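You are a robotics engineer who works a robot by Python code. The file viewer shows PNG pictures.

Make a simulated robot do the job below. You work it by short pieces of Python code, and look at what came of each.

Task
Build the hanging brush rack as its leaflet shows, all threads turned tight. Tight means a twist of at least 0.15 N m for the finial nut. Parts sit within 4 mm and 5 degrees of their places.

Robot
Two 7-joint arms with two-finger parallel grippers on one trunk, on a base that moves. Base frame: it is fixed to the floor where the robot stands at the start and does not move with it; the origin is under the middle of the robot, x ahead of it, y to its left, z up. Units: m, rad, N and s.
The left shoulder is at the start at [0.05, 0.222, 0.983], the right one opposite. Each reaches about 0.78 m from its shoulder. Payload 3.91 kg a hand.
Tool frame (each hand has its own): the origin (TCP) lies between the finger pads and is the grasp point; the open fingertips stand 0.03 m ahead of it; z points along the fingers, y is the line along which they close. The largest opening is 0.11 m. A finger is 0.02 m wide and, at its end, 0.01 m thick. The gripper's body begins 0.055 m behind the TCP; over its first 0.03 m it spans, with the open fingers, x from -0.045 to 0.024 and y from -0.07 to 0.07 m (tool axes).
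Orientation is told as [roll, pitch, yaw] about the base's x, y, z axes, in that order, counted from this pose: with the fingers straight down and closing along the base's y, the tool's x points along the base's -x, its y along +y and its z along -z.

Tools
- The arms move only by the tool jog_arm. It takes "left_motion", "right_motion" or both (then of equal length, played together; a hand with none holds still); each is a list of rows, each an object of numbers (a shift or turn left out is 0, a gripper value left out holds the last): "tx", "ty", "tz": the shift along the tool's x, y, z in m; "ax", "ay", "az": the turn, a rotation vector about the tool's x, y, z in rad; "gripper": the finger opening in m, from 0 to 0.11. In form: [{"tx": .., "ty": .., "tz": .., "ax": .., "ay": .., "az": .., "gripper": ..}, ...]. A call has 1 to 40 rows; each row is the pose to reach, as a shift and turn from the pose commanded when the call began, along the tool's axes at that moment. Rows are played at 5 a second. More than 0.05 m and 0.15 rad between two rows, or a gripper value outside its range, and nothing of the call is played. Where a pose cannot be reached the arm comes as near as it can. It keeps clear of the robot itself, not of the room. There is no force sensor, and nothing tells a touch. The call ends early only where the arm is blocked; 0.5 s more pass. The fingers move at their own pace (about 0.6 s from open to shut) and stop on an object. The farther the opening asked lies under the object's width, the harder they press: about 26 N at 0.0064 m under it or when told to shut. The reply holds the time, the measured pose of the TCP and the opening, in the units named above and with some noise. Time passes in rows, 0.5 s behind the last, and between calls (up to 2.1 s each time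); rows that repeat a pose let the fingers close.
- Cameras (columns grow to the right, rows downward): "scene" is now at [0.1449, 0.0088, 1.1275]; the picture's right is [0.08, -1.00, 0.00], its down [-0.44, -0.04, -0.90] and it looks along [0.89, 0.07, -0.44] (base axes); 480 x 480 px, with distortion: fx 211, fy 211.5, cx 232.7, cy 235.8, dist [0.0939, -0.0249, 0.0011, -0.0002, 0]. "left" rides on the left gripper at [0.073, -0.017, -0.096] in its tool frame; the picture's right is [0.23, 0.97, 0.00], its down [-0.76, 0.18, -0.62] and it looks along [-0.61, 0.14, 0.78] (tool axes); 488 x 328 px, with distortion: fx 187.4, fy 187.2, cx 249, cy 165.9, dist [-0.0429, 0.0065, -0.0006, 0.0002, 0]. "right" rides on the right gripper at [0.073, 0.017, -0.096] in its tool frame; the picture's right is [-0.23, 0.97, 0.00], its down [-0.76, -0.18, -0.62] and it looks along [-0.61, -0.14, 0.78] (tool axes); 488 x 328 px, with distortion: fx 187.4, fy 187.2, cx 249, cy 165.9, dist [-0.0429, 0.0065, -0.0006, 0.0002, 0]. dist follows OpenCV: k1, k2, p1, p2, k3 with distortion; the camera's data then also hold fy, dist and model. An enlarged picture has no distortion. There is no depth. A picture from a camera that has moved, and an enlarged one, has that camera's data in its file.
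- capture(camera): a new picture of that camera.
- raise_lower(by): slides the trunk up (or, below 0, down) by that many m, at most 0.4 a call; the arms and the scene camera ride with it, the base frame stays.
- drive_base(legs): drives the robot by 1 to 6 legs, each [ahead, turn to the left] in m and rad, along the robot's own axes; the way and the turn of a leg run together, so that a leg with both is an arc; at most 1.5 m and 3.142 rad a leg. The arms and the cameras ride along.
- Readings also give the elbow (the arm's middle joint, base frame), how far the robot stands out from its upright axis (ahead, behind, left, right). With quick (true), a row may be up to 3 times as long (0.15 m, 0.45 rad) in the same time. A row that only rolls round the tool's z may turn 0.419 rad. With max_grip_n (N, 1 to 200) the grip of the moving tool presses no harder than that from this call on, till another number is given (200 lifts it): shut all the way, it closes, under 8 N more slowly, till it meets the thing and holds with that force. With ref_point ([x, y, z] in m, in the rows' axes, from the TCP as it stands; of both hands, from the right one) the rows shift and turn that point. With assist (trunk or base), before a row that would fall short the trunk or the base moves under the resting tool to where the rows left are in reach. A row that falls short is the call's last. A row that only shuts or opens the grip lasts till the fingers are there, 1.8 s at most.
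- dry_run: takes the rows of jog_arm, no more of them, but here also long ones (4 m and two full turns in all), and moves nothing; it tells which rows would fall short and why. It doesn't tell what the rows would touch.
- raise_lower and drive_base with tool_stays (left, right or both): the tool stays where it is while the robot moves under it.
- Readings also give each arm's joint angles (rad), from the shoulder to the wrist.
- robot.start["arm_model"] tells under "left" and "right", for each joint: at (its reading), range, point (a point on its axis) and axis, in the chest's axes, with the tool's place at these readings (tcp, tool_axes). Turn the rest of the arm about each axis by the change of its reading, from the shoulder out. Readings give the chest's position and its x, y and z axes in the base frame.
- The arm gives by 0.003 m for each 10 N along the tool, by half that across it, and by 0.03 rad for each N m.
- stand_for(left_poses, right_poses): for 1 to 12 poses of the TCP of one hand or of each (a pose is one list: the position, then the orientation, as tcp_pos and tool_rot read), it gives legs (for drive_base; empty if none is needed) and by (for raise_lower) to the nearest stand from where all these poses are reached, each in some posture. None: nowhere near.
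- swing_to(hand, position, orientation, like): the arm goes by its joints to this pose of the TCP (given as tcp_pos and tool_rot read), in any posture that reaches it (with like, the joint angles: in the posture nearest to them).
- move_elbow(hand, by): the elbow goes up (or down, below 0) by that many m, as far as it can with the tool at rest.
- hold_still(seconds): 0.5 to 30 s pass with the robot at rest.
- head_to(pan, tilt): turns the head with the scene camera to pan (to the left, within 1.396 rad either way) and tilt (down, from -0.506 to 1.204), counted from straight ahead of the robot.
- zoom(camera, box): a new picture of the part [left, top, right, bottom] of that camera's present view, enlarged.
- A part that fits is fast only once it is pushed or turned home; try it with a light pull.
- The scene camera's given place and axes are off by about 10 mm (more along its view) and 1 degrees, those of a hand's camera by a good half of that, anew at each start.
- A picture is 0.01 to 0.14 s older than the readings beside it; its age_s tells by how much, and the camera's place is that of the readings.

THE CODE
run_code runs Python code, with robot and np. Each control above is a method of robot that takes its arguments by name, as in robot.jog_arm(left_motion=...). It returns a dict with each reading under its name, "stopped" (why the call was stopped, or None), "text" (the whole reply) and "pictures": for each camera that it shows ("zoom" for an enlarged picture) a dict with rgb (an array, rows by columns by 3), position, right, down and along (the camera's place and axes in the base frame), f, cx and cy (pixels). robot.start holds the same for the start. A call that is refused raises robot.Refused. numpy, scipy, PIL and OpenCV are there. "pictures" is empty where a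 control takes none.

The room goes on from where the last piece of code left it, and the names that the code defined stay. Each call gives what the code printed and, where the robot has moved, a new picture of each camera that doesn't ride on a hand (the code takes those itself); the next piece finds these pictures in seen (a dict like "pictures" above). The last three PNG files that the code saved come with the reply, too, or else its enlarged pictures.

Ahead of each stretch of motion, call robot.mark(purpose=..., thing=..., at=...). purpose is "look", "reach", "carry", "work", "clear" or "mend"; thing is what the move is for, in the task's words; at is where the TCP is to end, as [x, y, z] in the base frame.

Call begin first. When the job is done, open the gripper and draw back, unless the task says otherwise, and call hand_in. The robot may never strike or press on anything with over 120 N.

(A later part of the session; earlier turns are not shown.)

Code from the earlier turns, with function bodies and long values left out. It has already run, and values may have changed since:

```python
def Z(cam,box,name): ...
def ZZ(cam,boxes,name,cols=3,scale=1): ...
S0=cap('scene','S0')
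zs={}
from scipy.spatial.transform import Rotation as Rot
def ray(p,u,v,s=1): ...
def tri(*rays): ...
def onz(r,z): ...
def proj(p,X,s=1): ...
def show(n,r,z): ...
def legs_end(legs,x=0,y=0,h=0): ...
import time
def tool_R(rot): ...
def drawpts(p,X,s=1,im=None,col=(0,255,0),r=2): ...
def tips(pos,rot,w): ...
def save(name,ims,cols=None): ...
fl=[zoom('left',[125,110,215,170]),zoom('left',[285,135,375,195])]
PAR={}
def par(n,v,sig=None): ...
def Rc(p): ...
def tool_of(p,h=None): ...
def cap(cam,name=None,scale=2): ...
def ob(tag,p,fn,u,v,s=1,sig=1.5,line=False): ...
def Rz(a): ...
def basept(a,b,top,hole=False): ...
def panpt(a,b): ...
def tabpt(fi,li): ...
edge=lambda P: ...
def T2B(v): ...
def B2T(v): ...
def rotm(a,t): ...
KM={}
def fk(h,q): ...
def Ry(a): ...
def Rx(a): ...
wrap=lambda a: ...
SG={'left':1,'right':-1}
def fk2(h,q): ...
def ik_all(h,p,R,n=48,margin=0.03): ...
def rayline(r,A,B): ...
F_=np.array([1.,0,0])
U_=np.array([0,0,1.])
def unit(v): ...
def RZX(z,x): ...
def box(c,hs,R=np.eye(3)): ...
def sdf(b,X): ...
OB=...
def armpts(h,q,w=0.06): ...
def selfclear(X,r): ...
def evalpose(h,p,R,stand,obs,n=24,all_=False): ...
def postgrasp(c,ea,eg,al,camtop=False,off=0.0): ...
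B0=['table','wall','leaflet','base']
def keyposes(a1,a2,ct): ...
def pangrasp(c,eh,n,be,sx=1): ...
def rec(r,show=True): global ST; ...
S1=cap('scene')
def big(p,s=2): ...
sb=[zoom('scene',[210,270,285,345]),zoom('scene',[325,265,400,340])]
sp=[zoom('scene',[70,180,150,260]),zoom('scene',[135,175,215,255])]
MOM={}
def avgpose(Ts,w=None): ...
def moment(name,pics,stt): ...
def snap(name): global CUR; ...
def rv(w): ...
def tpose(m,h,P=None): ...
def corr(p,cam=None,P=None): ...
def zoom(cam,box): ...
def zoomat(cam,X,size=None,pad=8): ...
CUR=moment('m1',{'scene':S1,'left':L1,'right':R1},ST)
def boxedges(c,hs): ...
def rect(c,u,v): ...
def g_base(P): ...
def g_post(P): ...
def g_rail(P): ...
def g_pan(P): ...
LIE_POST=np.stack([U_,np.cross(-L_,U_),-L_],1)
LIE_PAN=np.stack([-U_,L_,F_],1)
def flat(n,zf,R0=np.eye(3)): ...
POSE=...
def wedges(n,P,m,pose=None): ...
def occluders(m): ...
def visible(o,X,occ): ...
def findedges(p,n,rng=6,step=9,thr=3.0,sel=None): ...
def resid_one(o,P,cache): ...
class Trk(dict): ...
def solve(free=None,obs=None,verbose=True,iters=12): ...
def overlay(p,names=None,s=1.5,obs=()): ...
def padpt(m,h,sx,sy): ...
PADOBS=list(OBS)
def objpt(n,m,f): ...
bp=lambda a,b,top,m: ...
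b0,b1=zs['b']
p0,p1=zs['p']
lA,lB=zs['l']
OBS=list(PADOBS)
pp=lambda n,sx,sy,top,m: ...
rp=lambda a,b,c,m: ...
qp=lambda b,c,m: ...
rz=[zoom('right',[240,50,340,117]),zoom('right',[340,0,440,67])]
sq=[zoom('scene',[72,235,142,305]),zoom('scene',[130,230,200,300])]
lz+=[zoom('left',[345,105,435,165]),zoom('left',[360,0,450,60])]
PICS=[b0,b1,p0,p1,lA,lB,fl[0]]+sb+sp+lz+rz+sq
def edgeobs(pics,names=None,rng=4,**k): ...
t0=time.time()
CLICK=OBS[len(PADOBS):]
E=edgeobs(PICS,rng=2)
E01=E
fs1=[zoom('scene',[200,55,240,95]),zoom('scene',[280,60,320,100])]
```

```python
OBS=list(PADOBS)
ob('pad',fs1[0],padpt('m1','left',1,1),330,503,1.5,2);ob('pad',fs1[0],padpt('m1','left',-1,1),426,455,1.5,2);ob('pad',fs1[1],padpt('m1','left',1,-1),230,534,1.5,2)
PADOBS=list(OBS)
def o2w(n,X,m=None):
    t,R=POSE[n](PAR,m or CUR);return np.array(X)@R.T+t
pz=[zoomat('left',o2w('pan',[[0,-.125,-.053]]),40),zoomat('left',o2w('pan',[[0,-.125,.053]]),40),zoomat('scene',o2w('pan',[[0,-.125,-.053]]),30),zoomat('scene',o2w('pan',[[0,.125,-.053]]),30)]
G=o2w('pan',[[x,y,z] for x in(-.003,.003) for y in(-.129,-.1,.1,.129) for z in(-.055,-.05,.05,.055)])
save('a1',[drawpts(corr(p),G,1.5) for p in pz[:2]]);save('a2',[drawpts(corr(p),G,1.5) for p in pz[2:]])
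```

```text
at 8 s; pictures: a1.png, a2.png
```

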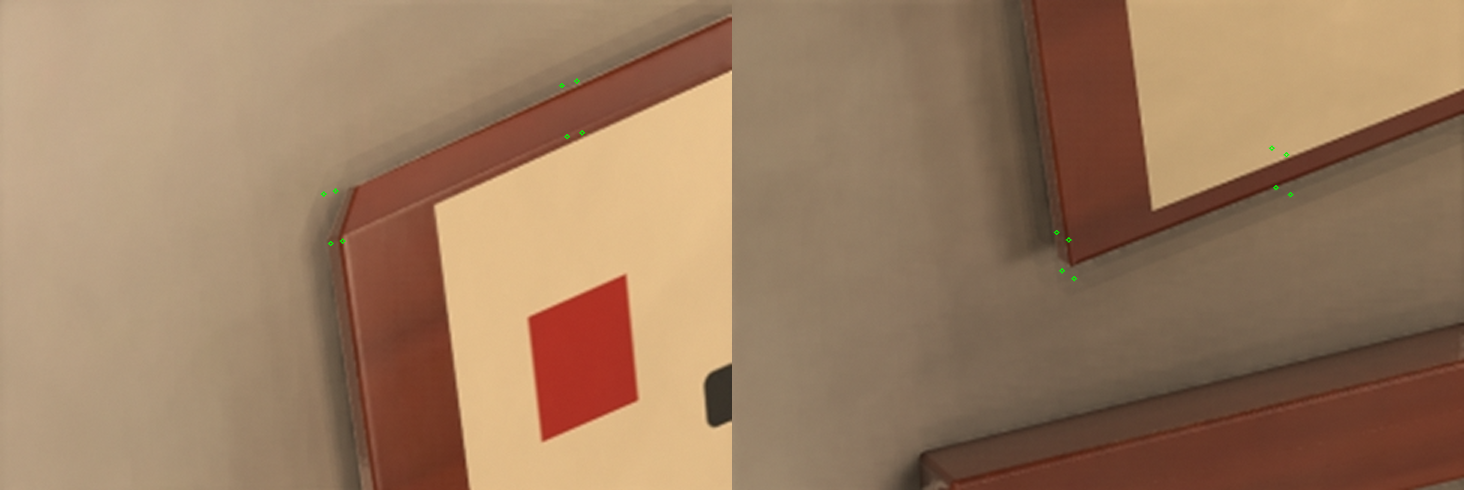

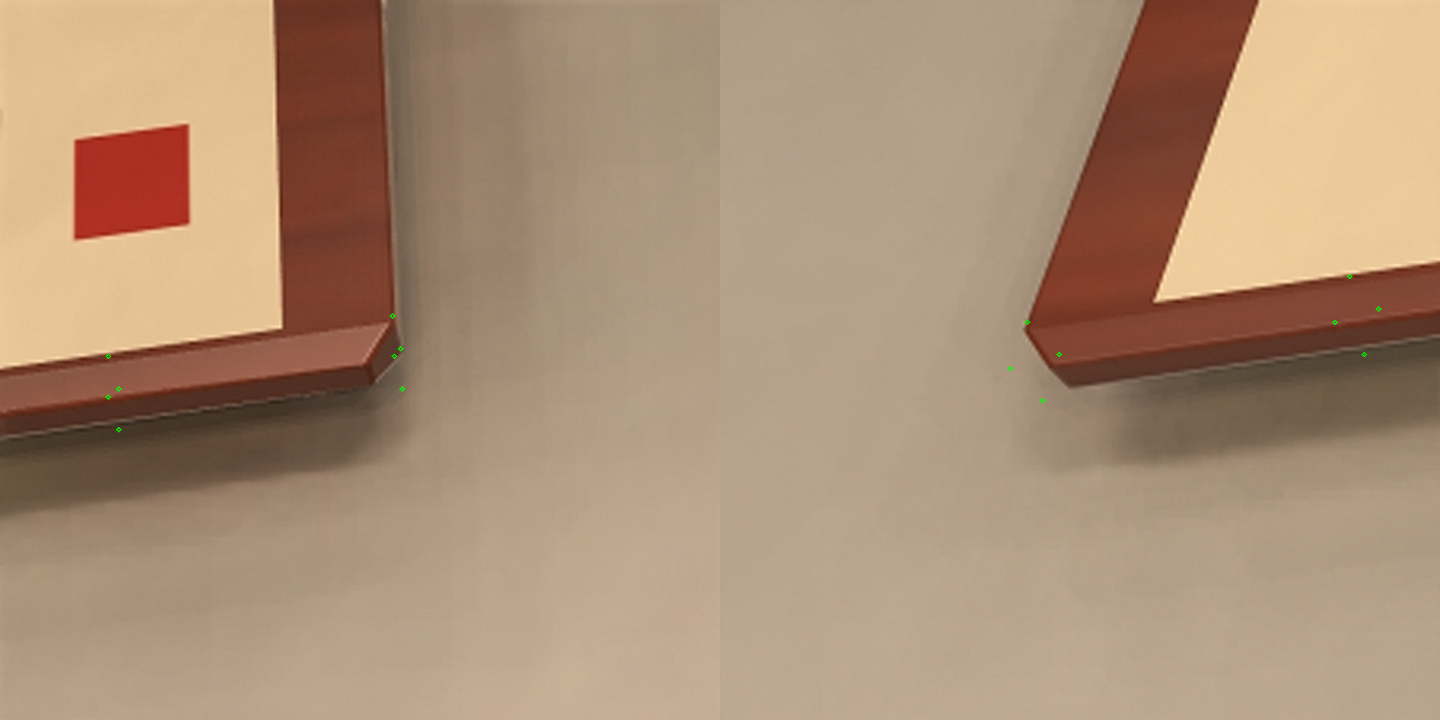

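```python
from scipy.ndimage import gaussian_filter1d
from scipy.spatial.transform import Slerp
zt=float(PAR['zt'][0]);TH=float(PAR['base'][2]);RT=Rz(TH)
fW,lW=RT[:,0],RT[:,1]
ZB=zt+PAR['based'][2];RC=B2T([*PAR['base'][:2],0])[:2];print('RC',RC,'ZB',ZB)
cS1=corr(S1)
lf=[B2T(onz(ray(cS1,*uv),zt)) for uv in[(217,232),(363,229)]];print('leaflet feet',lf)
print('leaflet top',B2T(tri(ray(corr(S0),431,316,2),ray(cS1,211,121))[0]),B2T(tri(ray(corr(S0),633,313,2),ray(cS1,369,116))[0]))
print('back edge',B2T(onz(ray(corr(sp[0]),152,109,1.5),zt)),'front',B2T(onz(ray(corr(sb[0]),5,680,1.5),zt)))
def setobs():
    OB.update({'table':box([0.89,0,zt-0.03],[0.275,1.5,0.03]),'wall':box([1.26,0,1],[0.1,2,1]),
     'leaflet':box([0.985,-0.168,zt+0.145],[0.006,0.213,0.152],Ry(0.3)),'base':box([*RC,zt+.017],[.052,.17,.017]),
     'postL':box([RC[0],RC[1]+.135,ZB+.153],[.012,.012,.153]),'postR':box([RC[0],RC[1]-.135,ZB+.153],[.012,.012,.153]),
     'rail':box([*RC,ZB+.15],[.008,.125,.01]),'panel':box([*RC,ZB+.215],[.004,.13,.054]),'beam':box([*RC,ZB+.295],[.014,.2,.026]),'holder':box([.88,-.18,zt+.012],[.028,.148,.012])})
setobs()
def ang(R): return float(np.arccos(np.clip((np.trace(R)-1)/2,-1,1)))
def path(W,v=0.042,w=0.13,blend=1.2,acc=2.5,n=None):
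    """W: list of (p,R[,speed factor of the leg that ends there]); gives poses per row and leg parameter"""
    ds=[max(np.linalg.norm(b[0]-a[0])/v,ang(a[1].T@b[1])/w,1e-3)/(b[2] if len(b)>2 else 1) for a,b in zip(W,W[1:])]
    s_=np.r_[0,np.cumsum(ds)];N=400;g=np.linspace(0,s_[-1],N)
    Pp=np.stack([np.interp(g,s_,[x[0][k] for x in W]) for k in range(3)],1)
    Q=Slerp(s_,Rot.from_matrix([x[1] for x in W]))(g).as_quat()
    for i in range(1,N):
        if Q[i]@Q[i-1]<0: Q[i]*=-1
    X=np.c_[Pp,Q]
    if len(W)>2 and blend>0:
        Xp=np.r_[2*X[0]-X[:0:-1],X,2*X[-1]-X[-2::-1]];X=gaussian_filter1d(Xp,min(blend/(g[1]-g[0]),N/4),axis=0,truncate=3)[N-1:2*N-1]
    a=min(acc,max(s_[-1],0.01));n=n or max(int(np.ceil(s_[-1]+a)),1)
    t=np.linspace(0,n,2001);a=min(acc,n/2);vel=np.clip(np.minimum(t,n-t)/a,0,1);u=np.cumsum(vel);u=u/u[-1]
    uu=np.interp(np.arange(1,n+1),t,u)*s_[-1];Y=np.stack([np.interp(uu,g,X[:,k]) for k in range(7)],1)
    out=[(y[:3],Rot.from_quat(y[3:]).as_matrix()) for y in Y];out[-1]=(np.array(W[-1][0]),np.array(W[-1][1]))
    return out
def torows(h,poses,grip=None):
    p0_,R0_=CMD[h];rows=[]
    for i,(p,R) in enumerate(poses):
        t=R0_.T@(p-p0_);a=Rot.from_matrix(R0_.T@R).as_rotvec()
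        r=dict(zip(('tx','ty','tz','ax','ay','az'),[round(float(x),6) for x in(*t,*a)]))
        if grip is not None:
            g=grip if np.isscalar(grip) else (grip.get(i,grip.get(i-len(poses))) if isinstance(grip,dict) else grip[i])
            if g is not None: r['gripper']=float(g)
        rows.append(r)
    return rows
def chest():
    Rch=np.array(ST['chest axes']).T;U,_,V=np.linalg.svd(Rch);return np.array(ST['chest position']),U@V
def jac(h,q):
    p,R,pts,axs=fk(h,q);return p,R,np.r_[np.cross(axs,p-pts).T,axs.T]
def simulate(h,poses,obs,q=None,show=True,ch=None,held=None):
    q=np.array(ST[h+'_joint angles'] if q is None else q,float);c,Rch=ch or chest();rng=KM[h]['rng'];out=[]
    for p,R in poses:
        pc_,Rc_=Rch.T@(p-c),Rch.T@R
        for it in range(25):
            pp_,RR,J=jac(h,q);e=np.r_[pc_-pp_,Rot.from_matrix(Rc_@RR.T).as_rotvec()]
            if np.abs(e).max()<2e-4: break
            e*=min(1,0.04/np.abs(e).max());Wj=np.ones(7)
            for k in range(3):
                dq=Wj*(J.T@np.linalg.solve((J*Wj)@J.T+1e-5*np.eye(6),e))
                mg=np.where(dq>0,rng[:,1]-q,q-rng[:,0]);Wn=np.minimum(Wj,np.clip(mg/0.3,1e-4,1));Wj=Wn
            q=np.clip(q+dq,rng[:,0],rng[:,1])
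        X,r=armpts(h,q);sc=selfclear(X,r);Xw=(X@Rch.T+c)@RT
        if held is not None: Xw=np.r_[Xw,(held[0]@R.T+p)@RT];r=np.r_[r,held[1]]
        cl={k:(sdf(OB[k],Xw)-r).min() for k in obs};cl['self']=sc;k=min(cl,key=cl.get)
        out.append((q.copy(),np.abs(e).max(),k,cl[k],B2T(Rch@fk2(h,q)[3]+c)))
    if show:
        for i in sorted(set(list(range(0,len(out),max(1,len(out)//5)))+[len(out)-1,int(np.argmin([o[3] for o in out]))])):
            o=out[i];print(h[0],i,o[0].round(2),'ERR' if o[1]>1e-3 else '',o[2],round(o[3],3),'elb',o[4].round(2))
    return out
def dry(left=None,right=None):
    k={}
    if left: k['left_motion']=torows('left',left)
    if right: k['right_motion']=torows('right',right)
    print('dry:',robot.dry_run(**k)['text'])
SN=[1]
def after(r,sync=False):
    rec(r,False);SN[0]+=1;snap('m%d'%SN[0])
    if r['stopped']: print('STOPPED',r['stopped'])
    extra=[l for l in r['text'].split('\n') if l.split(':')[0] not in robot.start]
    if extra: print(extra)
    for h in SG:
        if sync: CMD[h]=MOM[CUR][h]
        t,R=MOM[CUR][h]
        print(CUR,h,'T',B2T(t),'dev mm',(B2T(t-CMD[h][0])*1e3).round(1),'mrad',(B2T(Rot.from_matrix(R@CMD[h][1].T).as_rotvec())*1e3).round(0),'w',ST[h+'_width'],'q',np.round(ST[h+'_joint angles'],2))
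    print('t',ST['clock'],'chest',B2T(ST['chest position']),'hd',round(ST['robot x, y, heading'][2]-TH,3))
def jog(left=None,right=None,gl=None,gr=None,**k):
    n=max(len(left or []),len(right or []))
    for h,ps,g in(('left',left,gl),('right',right,gr)):
        if ps:
            rows=torows(h,ps,g);rows+=[rows[-1]]*(n-len(rows));k[h+'_motion']=rows
    r=robot.jog_arm(**k)
    for h,ps in(('left',left),('right',right)):
        if ps: CMD[h]=ps[-1]
    after(r);return r
CMD={h:tpose('m1',h) for h in SG}
def TW(p,R): return T2B(p),RT@R
def back(T,d): return (T[0]-d*T[1][:,2],T[1])
def shift(T,f=0,l=0,u=0): return (T[0]+T2B([f,l,u]),T[1])
def postgraspW(t,R,al,s_=0.133):
    ea,eg=R[:,2],R[:,0];z=-np.cos(al)*eg-np.sin(al)*ea;x=np.sin(al)*eg-np.cos(al)*ea
    return t+ea*s_+eg*(0.01*np.sin(al)+0.003-0.0117)-z*0.03+z*0.0+0*x+(-z*0.0),RZX(z,x)
t,R=POSE['post1'](PAR,CUR);G1=postgraspW(t,R,0.45,0.131);print('G1',B2T(G1[0]))
pre=(G1[0]+U_*0.07,G1[1])
Lp=path([CMD['left'],(T2B([0.95,0.2,1.0]),Slerp([0,1],Rot.from_matrix([CMD['left'][1],G1[1]]))(0.65).as_matrix()),pre,(*G1,0.5)])
simulate('left',Lp,B0);dry(left=Lp)
hR=T2B([RC[0],RC[1]-.135,ZB])
for tcp,x in[([0.56,-0.44,0.93],U_),([0.56,-0.44,0.93],-U_),([0.56,-0.44,0.97],-F_),([0.58,-0.45,0.97],-F_)]:
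    z=unit(B2T(hR)+[0,0.03,0.0]-np.array(tcp));V=TW(np.array(tcp),RZX(z,x));Rp=path([CMD['right'],V]);print(len(Rp));o=simulate('right',Rp,B0,show=False);print(o[-1],min(a[3] for a in o));dry(right=Rp)
```

```text
RC [ 0.6817 -0.145 ] ZB 0.7936795044726215
leaflet feet [array([0.9302, 0.0385, 0.7601]), array([ 0.9297, -0.4106,  0.7601])]
leaflet top [1.0528 0.0413 1.0346] [ 1.0872 -0.3802  1.0262]
back edge [1.1584 0.5265 0.7601] front [0.6138 0.0439 0.7601]
G1 [0.9926 0.2495 0.7945]
l 0 [ 2.08  0.45 -1.5   1.2  -1.22  2.01 -2.31]  self 0.137 elb [0.75 0.2  1.24]
l 3 [ 2.01  0.66 -1.58  1.32 -1.27  2.01 -2.62]  leaflet 0.142 elb [0.76 0.26 1.21]
l 6 [ 1.89  0.85 -1.62  1.38 -1.43  2.01 -3.  ] ERR leaflet 0.094 elb [0.75 0.31 1.17]
l 9 [ 1.85  1.33 -1.77  1.51 -1.52  1.89 -3.  ] ERR self 0.171 elb [0.68 0.42 1.12]
l 12 [ 2.81  1.32 -2.57  1.62 -1.59  1.72 -3.  ] ERR self 0.164 elb [0.64 0.44 1.18]
l 15 [ 2.39  1.34 -2.23  1.76 -1.61  1.49 -3.  ] ERR self 0.168 elb [0.66 0.44 1.15]
l 17 [ 2.64  1.19 -2.56  1.77 -1.52  1.29 -3.  ] ERR leaflet 0.15 elb [0.66 0.42 1.2 ]
dry: left hand would fall short: row 7, 8, 9, 10, 11, 12, 13, 14, 15, 16, 17, 18 (row 7: joint 6, 7 at its end (1 is at the shoulder); short by 0.01 m and 0.017 rad; another posture of the arm reaches the last pose; with assist the robot looks for a place from which the rows are in reach)
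18
(array([ 1.4391,  1.5161, -1.6736,  1.6795, -0.5316,  1.1912, -1.6191]), np.float64(0.00017937820627412932), 'self', np.float64(0.16772935286467117), array([ 0.207 , -0.4847,  1.0951])) 0.1430566939591704
dry: every row is in reach
16
(array([ 0.546 ,  0.4515,  0.5527,  2.1962, -1.1348,  2.0071, -3.002 ]), np.float64(0.04), 'self', np.float64(0.12221231988040608), array([ 0.3776, -0.3906,  0.8858])) 0.12221231988040608
dry: right hand would fall short: row 8, 9, 10, 11, 12, 13, 14, 15, 16 (row 8: joint 7 at its end (1 is at the shoulder); short by 0.004 m and 0.017 rad; another posture of the arm reaches the last pose; with assist the robot looks for a place from which the rows are in reach)
10
(array([ 0.2622,  1.0072,  0.1809,  1.7423, -1.1972,  1.7355, -3.002 ]), np.float64(8.126374972171946e-06), 'self', np.float64(0.1514475362731365), array([ 0.2465, -0.456 ,  0.9564])) 0.14499632949271343
dry: right hand would fall short: row 8 (row 8: joint 7 at its end (1 is at the shoulder); short by 0.015 m and 0.052 rad; another posture of the arm reaches the last pose; with assist the robot looks for a place from which the rows are in reach)
10
(array([ 0.4765,  0.923 ,  0.0516,  1.5922, -1.2591,  1.872 , -3.002 ]), np.float64(2.6215381592262812e-05), 'self', np.float64(0.15194819889633288), array([ 0.2896, -0.4587,  0.9522])) 0.1456930614713692
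dry: every row is in reach
at 8 s; pictures: scene
```

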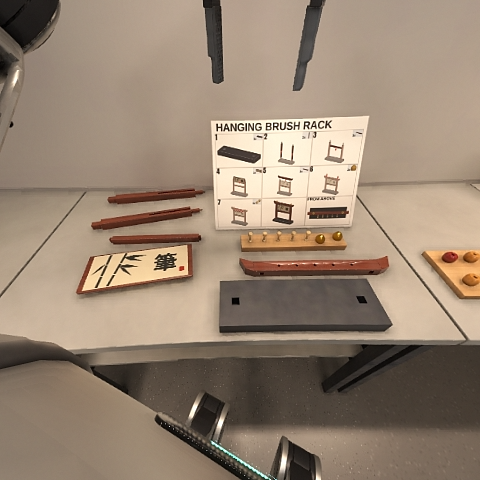

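```python
def postgraspW(t,R,al,s_=0.133,ct=True,gap=0.003):
    ea,eg=R[:,2],R[:,0];z=-np.cos(al)*eg-np.sin(al)*ea;x=(np.sin(al)*eg-np.cos(al)*ea)*(-1 if ct else 1)
    return t+ea*s_+eg*(0.01*np.sin(al)+gap-0.0117)-z*0.03,RZX(z,x)
def stand(): 
    c,Rch=chest();c=B2T(c);return (c[0],c[1],np.arctan2(Rch[1,0],Rch[0,0])-TH,c[2])
def sols(h,T,obs,S=None,k=6,n=24):
    res=evalpose(h,B2T(T[0]),RT.T@T[1],S or stand(),obs,n,True)
    if not res: print('   none')
    for r in res[:k]: print('  ',round(r[0],2),round(r[1],3),r[3].round(2))
    return res
hL=T2B([RC[0],RC[1]+.135,ZB])
UPR=np.stack([lW,-fW,U_],1);UPL=np.stack([-lW,fW,U_],1)
t1,R1_=POSE['post1'](PAR,CUR)
for ct in(True,False):
    print('ct',ct)
    print(' p1');sols('left',postgraspW(t1,R1_,.45,ct=ct),B0,k=3)
    print(' hR');sols('left',postgraspW(hR,UPR,.45,ct=ct),B0,k=3)
    print(' p2');sols('left',postgraspW(T2B([0.99,0.40,zt+.0117]),RT@LIE_POST,.7,ct=ct),B0,k=4)
    print(' hL');sols('left',postgraspW(hL+U_*.03,UPL,.7,ct=ct),B0+['postR'],k=6)
```

```text
ct True
 p1
   1.75 0.07 [ 1.4   0.78 -1.79  0.89  1.37 -1.55  2.38]
   1.75 0.07 [ 1.4   0.78 -1.79  0.89 -1.77  1.55 -0.76]
   1.75 0.07 [ 1.54  0.74 -2.12  0.89  1.6  -1.44  2.39]
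 hR
   2.21 0.131 [ 1.46  0.42 -1.73  1.96  0.53 -0.5  -2.15]
   2.21 0.131 [ 1.68  0.36 -1.96  1.96  0.25 -0.41 -1.68]
   2.06 0.131 [ 1.23  0.43 -1.48  1.96  0.68 -0.63 -2.49]
 p2
   0.88 0.035 [ 0.89 -0.04  0.72  0.96 -1.26 -1.58  1.42]
   0.88 0.035 [ 0.89 -0.04  0.72  0.96  1.89  1.58 -1.72]
   0.88 0.035 [ 1.32  0.73 -1.71  0.96  1.06 -1.67  2.31]
   0.88 0.035 [ 1.32  0.73 -1.71  0.96 -2.08  1.67 -0.83]
 hL
   0.94 0.047 [ 2.24 -0.13 -2.33  1.65  2.44 -1.74  0.03]
   0.52 0.047 [ 2.09 -0.02 -2.16  1.65  2.3  -1.88  0.17]
   0.32 0.046 [ 2.37 -0.28 -2.49  1.65  2.6  -1.63 -0.13]
   0.14 0.047 [ 2.09 -0.02 -2.16  1.65 -0.84  1.88 -2.97]
ct False
 p1
   1.65 0.066 [ 1.4   0.78 -1.79  0.89  1.37 -1.55 -0.76]
   1.65 0.066 [ 1.4   0.78 -1.79  0.89 -1.77  1.55  2.38]
   1.65 0.066 [ 1.54  0.74 -2.12  0.89  1.6  -1.44 -0.75]
 hR
   2.21 0.096 [ 0.79  0.29 -1.02  1.96  0.74 -0.92  0.18]
   2.21 0.096 [ 1.    0.38 -1.24  1.96  0.74 -0.77  0.39]
   2.21 0.096 [ 1.23  0.43 -1.48  1.96  0.68 -0.63  0.66]
 p2
   0.88 0.035 [ 0.89 -0.04  0.72  0.96 -1.26 -1.58 -1.72]
   0.88 0.035 [ 0.89 -0.04  0.72  0.96  1.89  1.58  1.42]
   0.88 0.035 [ 1.32  0.73 -1.71  0.96  1.06 -1.67 -0.83]
   0.88 0.035 [ 1.32  0.73 -1.71  0.96 -2.08  1.67  2.31]
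 hL
   0.94 0.047 [ 2.24 -0.13 -2.33  1.65 -0.7   1.74  0.03]
   0.52 0.047 [ 2.09 -0.02 -2.16  1.65 -0.84  1.88  0.17]
   0.32 0.046 [ 2.37 -0.28 -2.49  1.65 -0.54  1.63 -0.13]
   0.14 0.047 [ 2.09 -0.02 -2.16  1.65  2.3  -1.88 -2.97]
at 8 s; pictures: none, as the robot has not moved
```

```python
def mid(Ra,Rb,u): return Slerp([0,1],Rot.from_matrix([Ra,Rb]))(u).as_matrix()
G1=postgraspW(t1,R1_,0.45,0.131)
pre=(G1[0]+U_*0.06,G1[1])
Lp=path([CMD['left'],(T2B([0.93,0.19,1.02]),mid(CMD['left'][1],G1[1],0.62)),pre,(*G1,0.45)],w=0.14)
o=simulate('left',Lp,B0);dry(left=Lp);print(len(Lp))
def viewcheck(h,T,X):
    MOM['tmp']={'left':CMD['left'],'right':CMD['right'],'scene':MOM[CUR]['scene'],'wleft':.11,'wright':.11};MOM['tmp'][h]=T
    for k in('left','right','scene'): PAR['tmp'+k]=np.zeros(6)
    p=dict(MOM[CUR]['pics'][h]);p['m']='tmp';c=corr(p);X=np.array(X)
    print(B2T(c['position']),proj(c,X).round(0).tolist(),visible(c['position'],X,occluders('tmp')[-12:]))
X=[hR,hL,hR+U_*.3,hL+U_*.3]
for tcp,az,pt in[([.52,-.44,1.03],1.0,0.05),([.50,-.46,1.03],0.95,0.0),([.50,-.47,1.04],0.9,0.03)]:
    z=np.array([np.cos(az)*np.cos(pt),np.sin(az)*np.cos(pt),-np.sin(pt)]);V=TW(np.array(tcp),RZX(z,U_));viewcheck('right',V,X)
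Rp=path([CMD['right'],V],n=len(Lp));simulate('right',Rp,B0);dry(right=Rp)
def heldpost(G,t,R):
    X=np.array([t+R[:,2]*s_ for s_ in np.linspace(-.02,.3,9)]);return ((X-G[0])@G[1],np.full(9,0.0115))
HV=postgraspW(hR+U_*0.034,UPR,.45,0.131)
Cp=path([G1,(G1[0]+T2B([-.01,0,.09]),G1[1]),(T2B([.80,0.05,1.02]),mid(G1[1],HV[1],.65)),shift(HV,u=.04),(*HV,.5)])
simulate('left',Cp,B0+['holder'],q=o[-1][0],held=heldpost(G1,t1,R1_));
for al in(.7,.85):
  for cz in(1.1,1.2):
    S=list(stand());S[3]=cz;print(al,cz);sols('left',postgraspW(hL+U_*.01,UPL,al,ct=False),B0+['postR','postL'][:1],S,k=4,n=48)
```

```text
l 0 [ 2.08  0.45 -1.49  1.21 -1.23  2.01 -2.26]  self 0.136 elb [0.75 0.2  1.24]
l 4 [ 2.05  0.7  -1.6   1.46 -1.34  1.95 -1.87]  self 0.157 elb [0.75 0.27 1.21]
l 8 [ 2.01  0.91 -1.73  1.56 -1.51  1.92 -1.51]  leaflet 0.096 elb [0.74 0.33 1.18]
l 12 [ 1.88  0.99 -1.85  1.46 -1.67  1.82 -1.14]  leaflet 0.077 elb [0.74 0.35 1.15]
l 14 [ 1.76  0.95 -1.89  1.31 -1.7   1.73 -0.94]  leaflet 0.046 elb [0.75 0.33 1.13]
l 16 [ 1.64  0.87 -1.92  1.11 -1.7   1.65 -0.8 ]  leaflet 0.061 elb [0.76 0.31 1.11]
l 20 [ 1.47  0.78 -1.93  0.91 -1.68  1.51 -0.75]  table 0.074 elb [0.77 0.29 1.07]
l 21 [ 1.46  0.77 -1.93  0.9  -1.68  1.51 -0.75]  table 0.07 elb [0.77 0.29 1.07]
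dry: every row is in reach
22
[ 0.4817 -0.5335  1.1067] [[291.0, 170.0], [235.0, 131.0], [273.0, 10.0], [202.0, 25.0]] [ True  True  True  True]
[ 0.4549 -0.5545  1.1016] [[287.0, 169.0], [232.0, 136.0], [267.0, 21.0], [201.0, 37.0]] [ True  True  True  True]
[ 0.4516 -0.5604  1.1147] [[279.0, 166.0], [224.0, 136.0], [255.0, 25.0], [189.0, 38.0]] [ True  True  True  True]
r 0 [ 2.07  0.79 -1.35  1.8  -1.04  2.01 -1.95]  self 0.143 elb [ 0.39 -0.46  1.21]
r 4 [ 1.97  1.   -1.36  1.77 -0.89  1.91 -1.85]  self 0.168 elb [ 0.35 -0.49  1.17]
r 8 [ 1.84  1.23 -1.38  1.73 -0.71  1.79 -1.79]  self 0.171 elb [ 0.29 -0.5   1.14]
r 12 [ 1.71  1.44 -1.45  1.69 -0.51  1.66 -1.76]  self 0.169 elb [ 0.23 -0.49  1.11]
r 16 [ 1.58  1.61 -1.55  1.65 -0.26  1.54 -1.76]  self 0.166 elb [ 0.18 -0.48  1.1 ]
r 20 [ 1.49  1.73 -1.68  1.63 -0.02  1.43 -1.77]  self 0.162 elb [ 0.15 -0.46  1.1 ]
r 21 [ 1.49  1.73 -1.69  1.63 -0.    1.43 -1.77]  self 0.162 elb [ 0.15 -0.46  1.1 ]
dry: every row is in reach
l 0 [ 1.48  0.79 -1.93  0.92 -1.68  1.52 -0.74]  table 0.008 elb [0.77 0.29 1.07]
l 4 [ 1.72  1.01 -1.83  1.38 -1.59  1.68 -0.6 ]  leaflet 0.001 elb [0.74 0.35 1.12]
l 8 [ 1.79  1.22 -1.65  1.85 -1.33  1.47 -0.38]  table 0.083 elb [0.71 0.4  1.13]
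l 12 [ 1.78  1.18 -1.56  2.14 -1.29  1.04 -0.12]  base 0.069 elb [0.71 0.39 1.13]
l 16 [ 1.69  0.77 -1.61  2.15 -1.8   0.67  0.43]  base 0.044 elb [0.77 0.29 1.13]
l 20 [ 1.46  0.45 -1.57  2.   -2.36  0.61  0.78]  base 0.016 elb [0.78 0.19 1.07]
l 22 [ 1.42  0.44 -1.57  1.99 -2.42  0.6   0.79]  base 0.002 elb [0.78 0.19 1.06]
0.7 1.1
   0.92 0.047 [ 2.13 -0.08 -2.26  1.64 -0.8   1.78  0.12]
   0.89 0.047 [ 2.2  -0.15 -2.34  1.64 -0.72  1.71  0.05]
   0.63 0.047 [ 2.05 -0.03 -2.17  1.64 -0.87  1.85  0.19]
   0.57 0.047 [ 2.26 -0.21 -2.42  1.64 -0.64  1.65 -0.03]
0.7 1.2
   1.08 0.047 [ 1.8  -0.07 -2.26  1.56 -1.03  1.74  0.24]
   0.89 0.047 [ 1.87 -0.14 -2.34  1.56 -0.95  1.66  0.19]
   0.76 0.047 [ 1.73 -0.02 -2.16  1.56 -1.12  1.82  0.29]
   0.59 0.047 [ 1.73 -0.02 -2.16  1.56  2.03 -1.82 -2.86]
0.85 1.1
   1.26 0.069 [ 2.15  0.03 -2.19  1.74 -0.86  1.69  0.17]
   1.17 0.069 [ 2.23 -0.03 -2.27  1.74 -0.78  1.62  0.1 ]
   0.95 0.069 [ 2.06  0.09 -2.1   1.74 -0.93  1.77  0.23]
   0.84 0.069 [ 2.3  -0.09 -2.36  1.74 -0.7   1.55  0.02]
0.85 1.2
   1.42 0.069 [ 1.82  0.04 -2.18  1.68 -1.12  1.65  0.29]
   1.2 0.069 [ 1.89 -0.02 -2.27  1.68 -1.03  1.57  0.25]
   1.05 0.069 [ 1.74  0.09 -2.08  1.68 -1.2   1.74  0.33]
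   0.86 0.069 [ 1.97 -0.08 -2.35  1.68 -0.94  1.48  0.19]
at 8 s; pictures: scene
```

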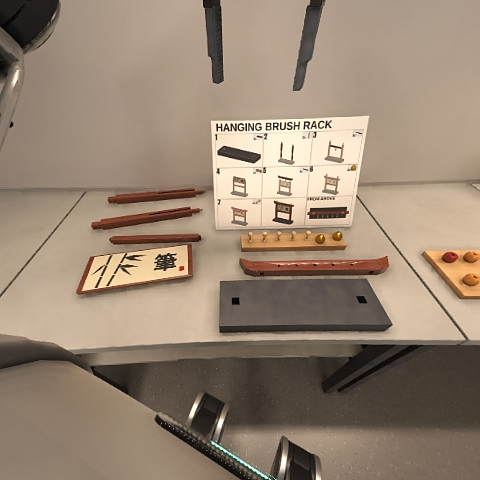

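```python
az=.95;V=TW(np.array([.50,-.46,1.05]),RZX([np.cos(az),np.sin(az),0],U_))
pre=(G1[0]+U_*0.07,G1[1])
Lp=path([CMD['left'],(T2B([0.92,0.215,1.02]),mid(CMD['left'][1],G1[1],0.62)),pre,(*shift(G1,u=.014),0.6)],w=0.14)
Rp=path([CMD['right'],V],n=len(Lp))
o=simulate('left',Lp,B0,show=False);print(min(a[3] for a in o),max(a[1] for a in o))
robot.mark(purpose='reach',thing='first post',at=G1[0].tolist())
r=jog(left=Lp,right=Rp,gl={6:0.055})
def views(n,cams,X=None,**k):
    X=wedges(n,PAR,CUR).reshape(-1,3) if X is None else X
    return [zoomat(c,X,**k) for c in cams]
pl=MOM[CUR]['pics']
save('a1',[overlay(pl['left']),overlay(pl['right'])])
```

```text
0.05692495352797288 5.4545952306666555e-05
["left joints allow a turn about the tool's z of: [2.269, -3.665]", "right joints allow a turn about the tool's z of: [4.712, -1.222]"]
m2 left T [0.994  0.2498 0.8083] dev mm [ 1.4  0.3 -0.2] mrad [-4.  1. -0.] w 0.0552 q [ 1.58  0.76 -2.13  0.93 -1.54  1.46 -0.75]
m2 right T [ 0.5005 -0.4613  1.0496] dev mm [ 0.5 -1.3 -0.4] mrad [ 2.  2. -1.] w 0.1099 q [ 1.59  1.72 -1.75  1.64  0.    1.46 -1.73]
t 12.2 chest [0.3463 0.0231 1.1006] hd -0.434
at 12 s; pictures: scene, a1.png
```

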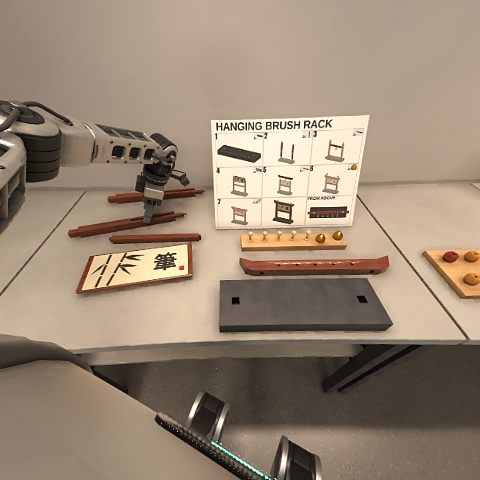

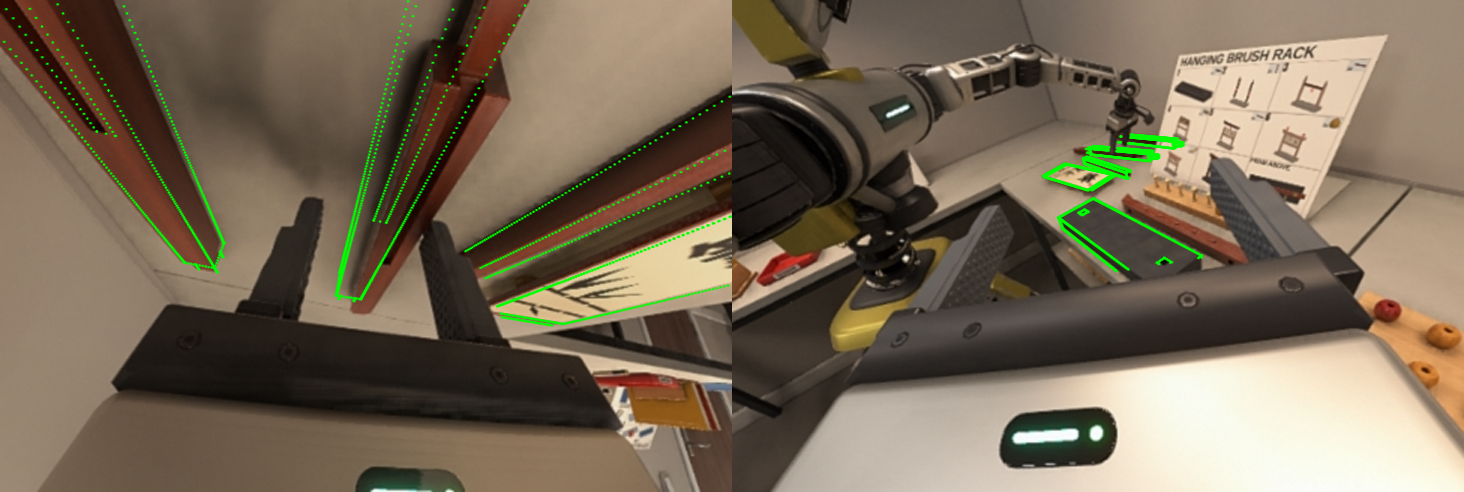

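```python
print(r['text'])
z_=[zoom('scene',[60,170,140,250]),zoom('scene',[125,160,205,240])]
save('a1',[overlay(p) for p in z_])
save('a2',big(pl['left'],2.5))
save('a3',big(zoom('right',[200,30,320,130]),2))
print([B2T(p[0]).round(3).tolist() for p in Lp])
```

```text
clock: 12.2
left_tcp_pos: [0.9682, 0.3394, 0.8078]
left_tool_rot: [0.002, -0.445, 1.882]
left_width: 0.0552
left_joint angles: [1.583, 0.761, -2.131, 0.927, -1.538, 1.463, -0.747]
left_elbow: [0.7403, 0.3536, 1.0912]
right_tcp_pos: [0.5409, -0.4138, 1.0496]
right_tool_rot: [-1.791, 1.567, 2.391]
right_width: 0.1099
right_joint angles: [1.592, 1.723, -1.754, 1.642, 0.003, 1.461, -1.731]
right_elbow: [0.1909, -0.4464, 1.0964]
left joints allow a turn about the tool's z of: [2.269, -3.665]
right joints allow a turn about the tool's z of: [4.712, -1.222]
trunk travel left (down, up): [-0.344, 0.138]
robot x, y, heading: [0.3439, 0.0539, -0.342]
stands out: [0.603, 0.293, 0.516, 0.603]
chest position: [0.3427, 0.0548, 1.1006]
chest axes: [[0.9431, -0.3324, 0.0], [0.3324, 0.9431, 0.0], [0.0, 0.0, 1.0]]
head pan, tilt: [0.421, 0.798]
[[0.841, -0.038, 1.175], [0.845, -0.023, 1.165], [0.853, 0.002, 1.151], [0.861, 0.027, 1.135], [0.869, 0.053, 1.119], [0.877, 0.079, 1.103], [0.885, 0.104, 1.088], [0.893, 0.13, 1.072], [0.901, 0.155, 1.056], [0.91, 0.18, 1.04], [0.919, 0.2, 1.022], [0.929, 0.214, 1.001], [0.94, 0.224, 0.977], [0.952, 0.23, 0.952], [0.963, 0.236, 0.927], [0.974, 0.241, 0.902], [0.984, 0.245, 0.877], [0.989, 0.248, 0.852], [0.992, 0.249, 0.828], [0.992, 0.249, 0.813], [0.993, 0.25, 0.809]]
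at 12 s; pictures: a1.png, a2.png, a3.png
```

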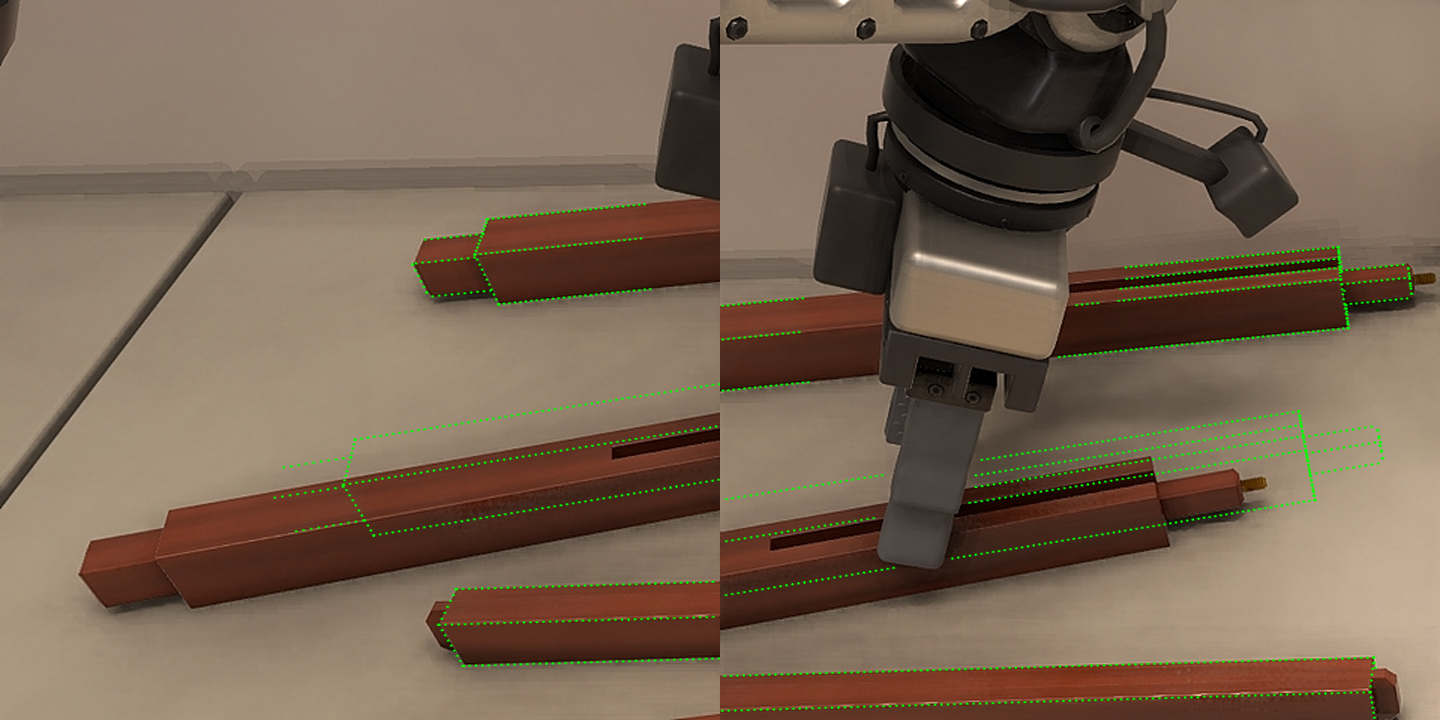

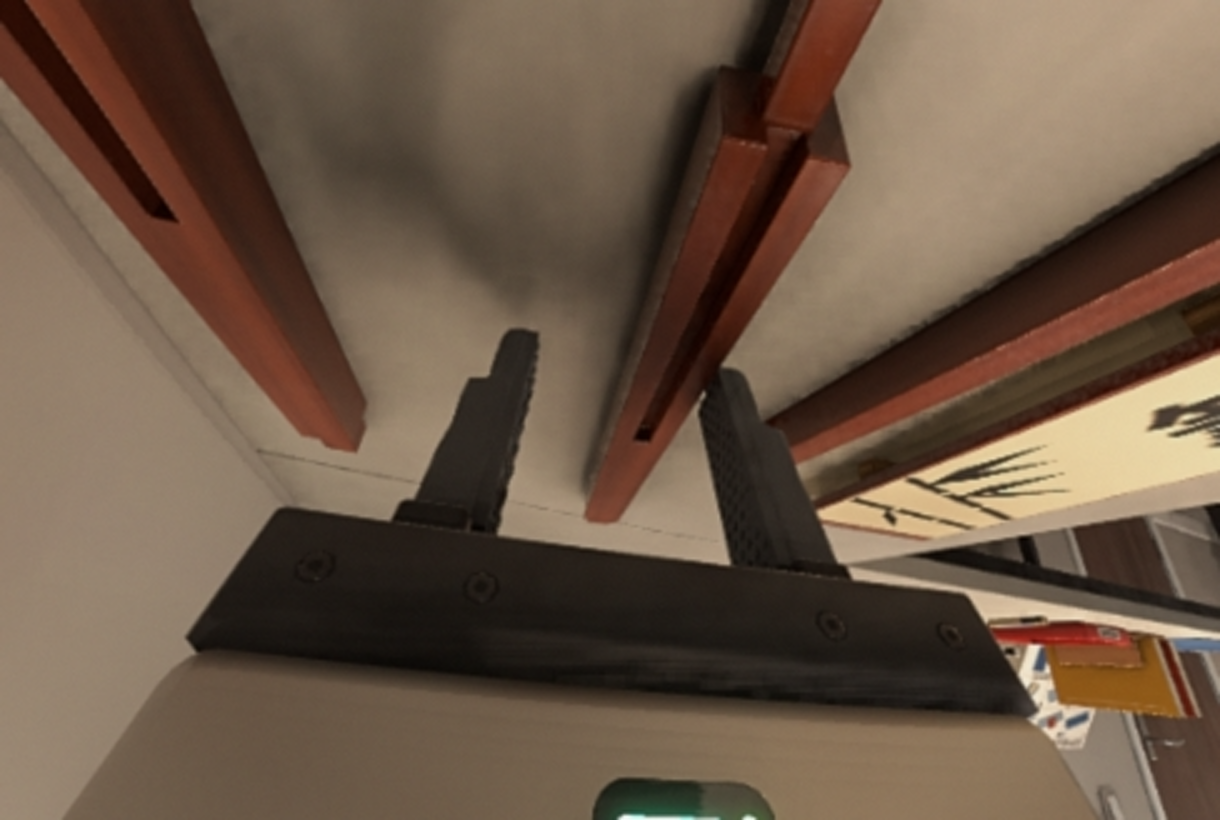

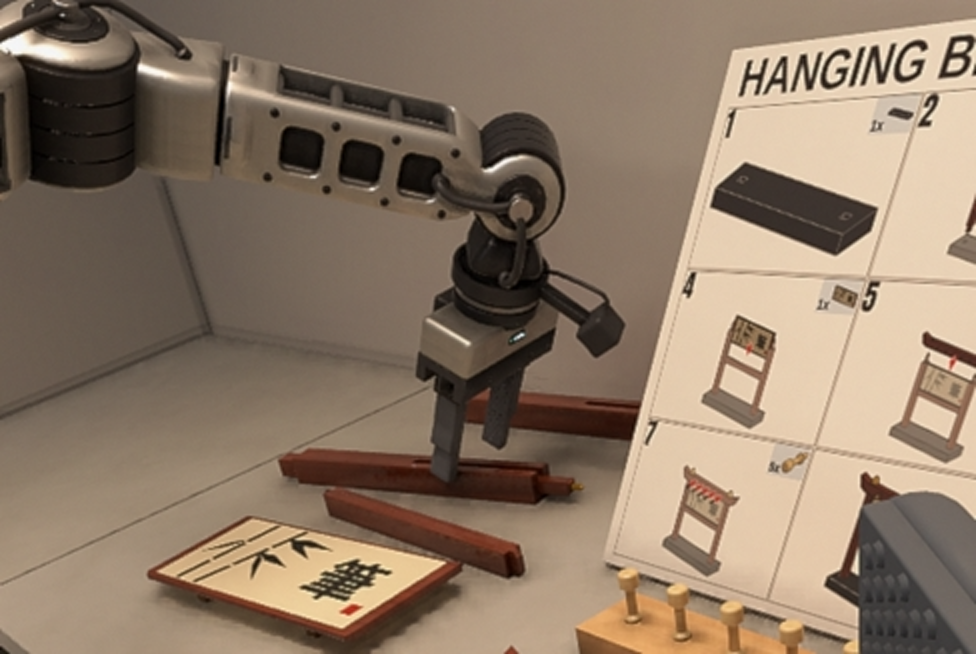

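```python
c=corr(z_[0]);a=onz(ray(c,191,608,1.5),zt);c=corr(z_[1]);b=onz(ray(c,1170-720,546,1.5),zt)
d=unit(b-a);yaw=np.arctan2(d[0],-d[1]);o_=a+np.cross(U_,d)*0.0117
par('post1b',[o_[0],o_[1],yaw],.05);POSE['post1']=flat('post1b',lambda P:P['postd'][0],LIE_POST)
pl=MOM[CUR]['pics']
P2=z_+[zoom('left',[200,0,400,134]),zoom('left',[180,110,340,217]),zoom('left',[0,0,200,134]),zoom('left',[290,60,488,193]),zoom('right',[210,110,320,184]),zoom('right',[220,70,310,130]),zoom('scene',[210,270,285,345]),zoom('scene',[325,265,400,340])]
E=edgeobs(P2,rng=7);solve(free=['post1b',CUR+'left',CUR+'right',CUR+'scene'],obs=E,verbose=[])
E=edgeobs(P2,rng=4);solve(obs=PADOBS+E01+E,verbose=[])
E2=edgeobs(P2,rng=2);solve(obs=PADOBS+E01+E2)
print(PAR[CUR+'left'],PAR[CUR+'right'],PAR[CUR+'scene'])
save('a1',[overlay(p) for p in P2[2:4]+P2[6:8]],2)
```

```text
n 4101 med|r| 0.18 outl 0.0
scene [ 0.0045  0.0013 -0.0183  0.0004  0.0092  0.0149] +- [0.0006 0.0006 0.0007 0.0008 0.0009 0.0008]
left [-0.0001 -0.0048 -0.0079  0.0103 -0.0019  0.0138] +- [0.0002 0.0003 0.0003 0.0006 0.0007 0.0007]
right [ 0.0018  0.0055 -0.0055 -0.0058 -0.0022 -0.0063] +- [0.0002 0.0003 0.0005 0.0008 0.0008 0.0008]
pad [0.0097 0.001  0.0296] +- [0.0001 0.0001 0.0003]
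zt [0.7603] +- [0.0004]
base [ 0.6928 -0.0819  0.0908] +- [0.0003 0.0003 0.0007]
based [0.0518 0.1701 0.0336 0.1351 0.0084] +- [0.     0.0001 0.0001 0.0001 0.    ]
pan [0.7721 0.3012 0.2327 0.0169] +- [0.0028 0.0007 0.0009 0.001 ]
pand [0.0501 0.118  0.003  0.1294 0.0504 0.0003] +- [0.0001 0.0001 0.001  0.0001 0.0029 0.0029]
postd [0.0117 0.27   0.0078 0.0257 0.0049 0.0272 0.0034 0.13  ] +- [0.     0.0002 0.     0.0001 0.     0.0001 0.     0.0001]
raild [0.0078 0.122  0.0097 0.003  0.008 ] +- [0.     0.0001 0.     0.002  0.003 ]
post1 [0.923  0.4774 0.3116] +- [0.0004 0.0005 0.0008]
post2 [1.0522 0.4904 0.232 ] +- [0.0005 0.0005 0.0009]
rail [0.8749 0.2953 0.1013] +- [0.0003 0.0004 0.0008]
post1b [0.8851 0.5219 0.3461] +- [0.0004 0.0005 0.0009]
[-0.0003 -0.0001 -0.0001  0.0001  0.0005  0.0007] [-0.0004 -0.0002 -0.0002  0.0002  0.0002  0.0002] [ 0.     -0.0002  0.0003  0.0004  0.0003 -0.    ]
at 12 s; pictures: a1.png
```

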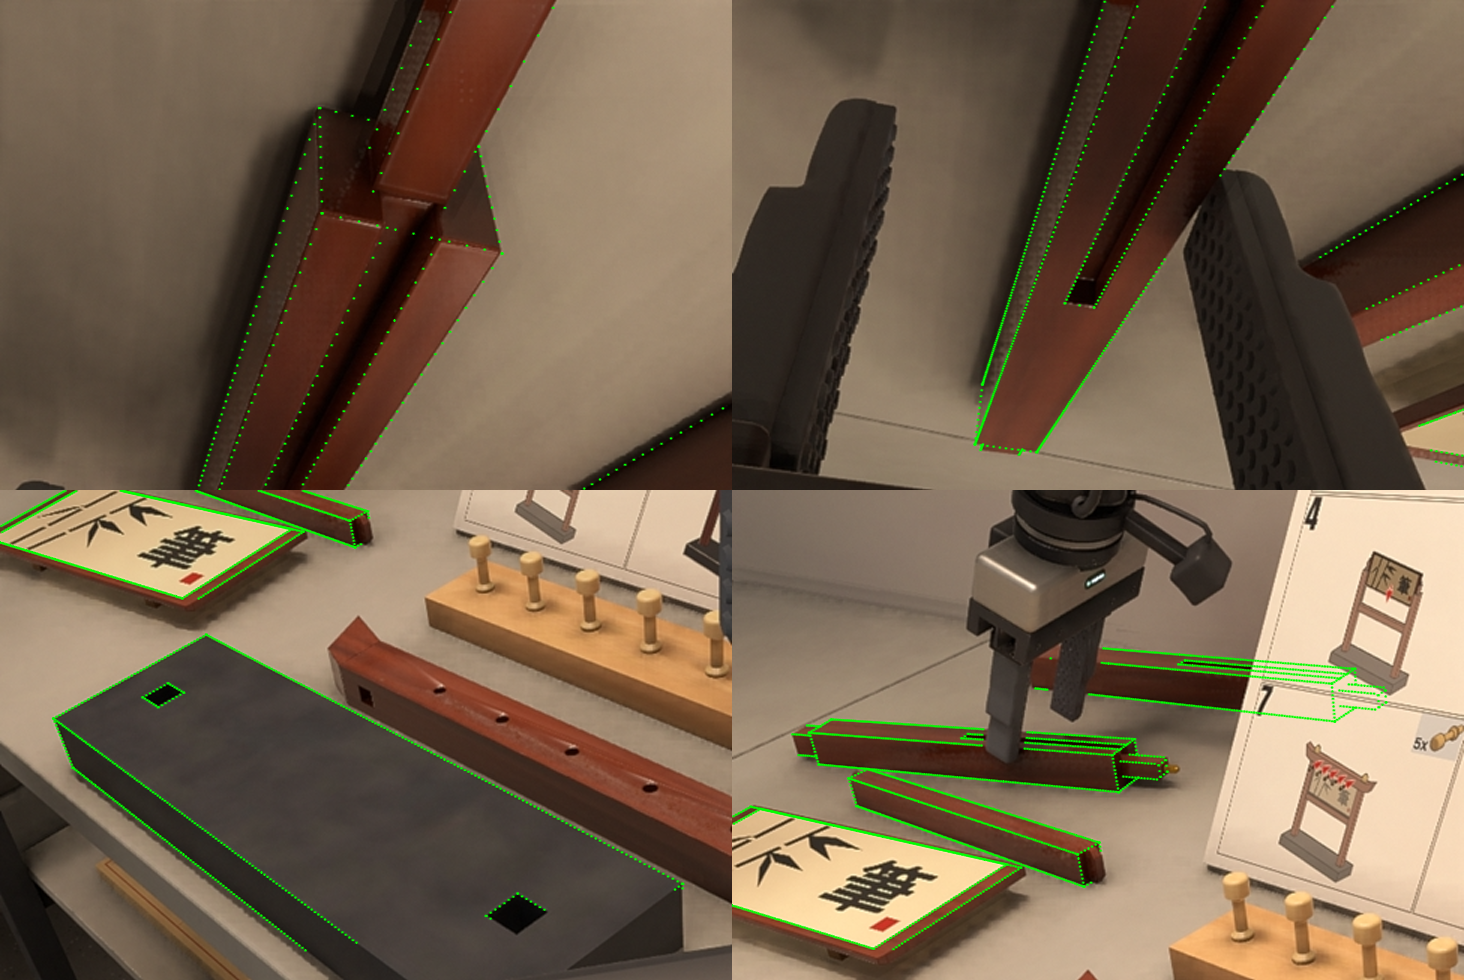

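```python
zt=float(PAR['zt'][0])
t1,R1_=POSE['post1'](PAR,CUR);G1=postgraspW(t1,R1_,0.45,0.131)
Lp=path([CMD['left'],shift(G1,l=-0.012,u=.012),G1],v=0.025,blend=0.8,acc=1.5);print(len(Lp))
robot.mark(purpose='reach',thing='first post',at=G1[0].tolist())
r=jog(left=Lp)
z_=[zoom('left',[170,90,340,204]),zoomat('scene',[G1[0]],70)]
save('a1',[overlay(z_[0]),overlay(z_[1],s=1)])
```

```text
5
["left joints allow a turn about the tool's z of: [2.269, -3.665]"]
m3 left T [0.9653 0.3017 0.7942] dev mm [-0.2  2.5 -0.5] mrad [-4. -2.  2.] w 0.0551 q [ 1.6   0.93 -2.16  1.1  -1.59  1.41 -0.69]
m3 right T [ 0.5007 -0.4612  1.0498] dev mm [ 0.7 -1.2 -0.2] mrad [ 1.  1. -1.] w 0.1099 q [ 1.59  1.72 -1.75  1.64  0.    1.46 -1.73]
t 13.8 chest [0.3463 0.023  1.1006] hd -0.434
at 14 s; pictures: scene, a1.png
```

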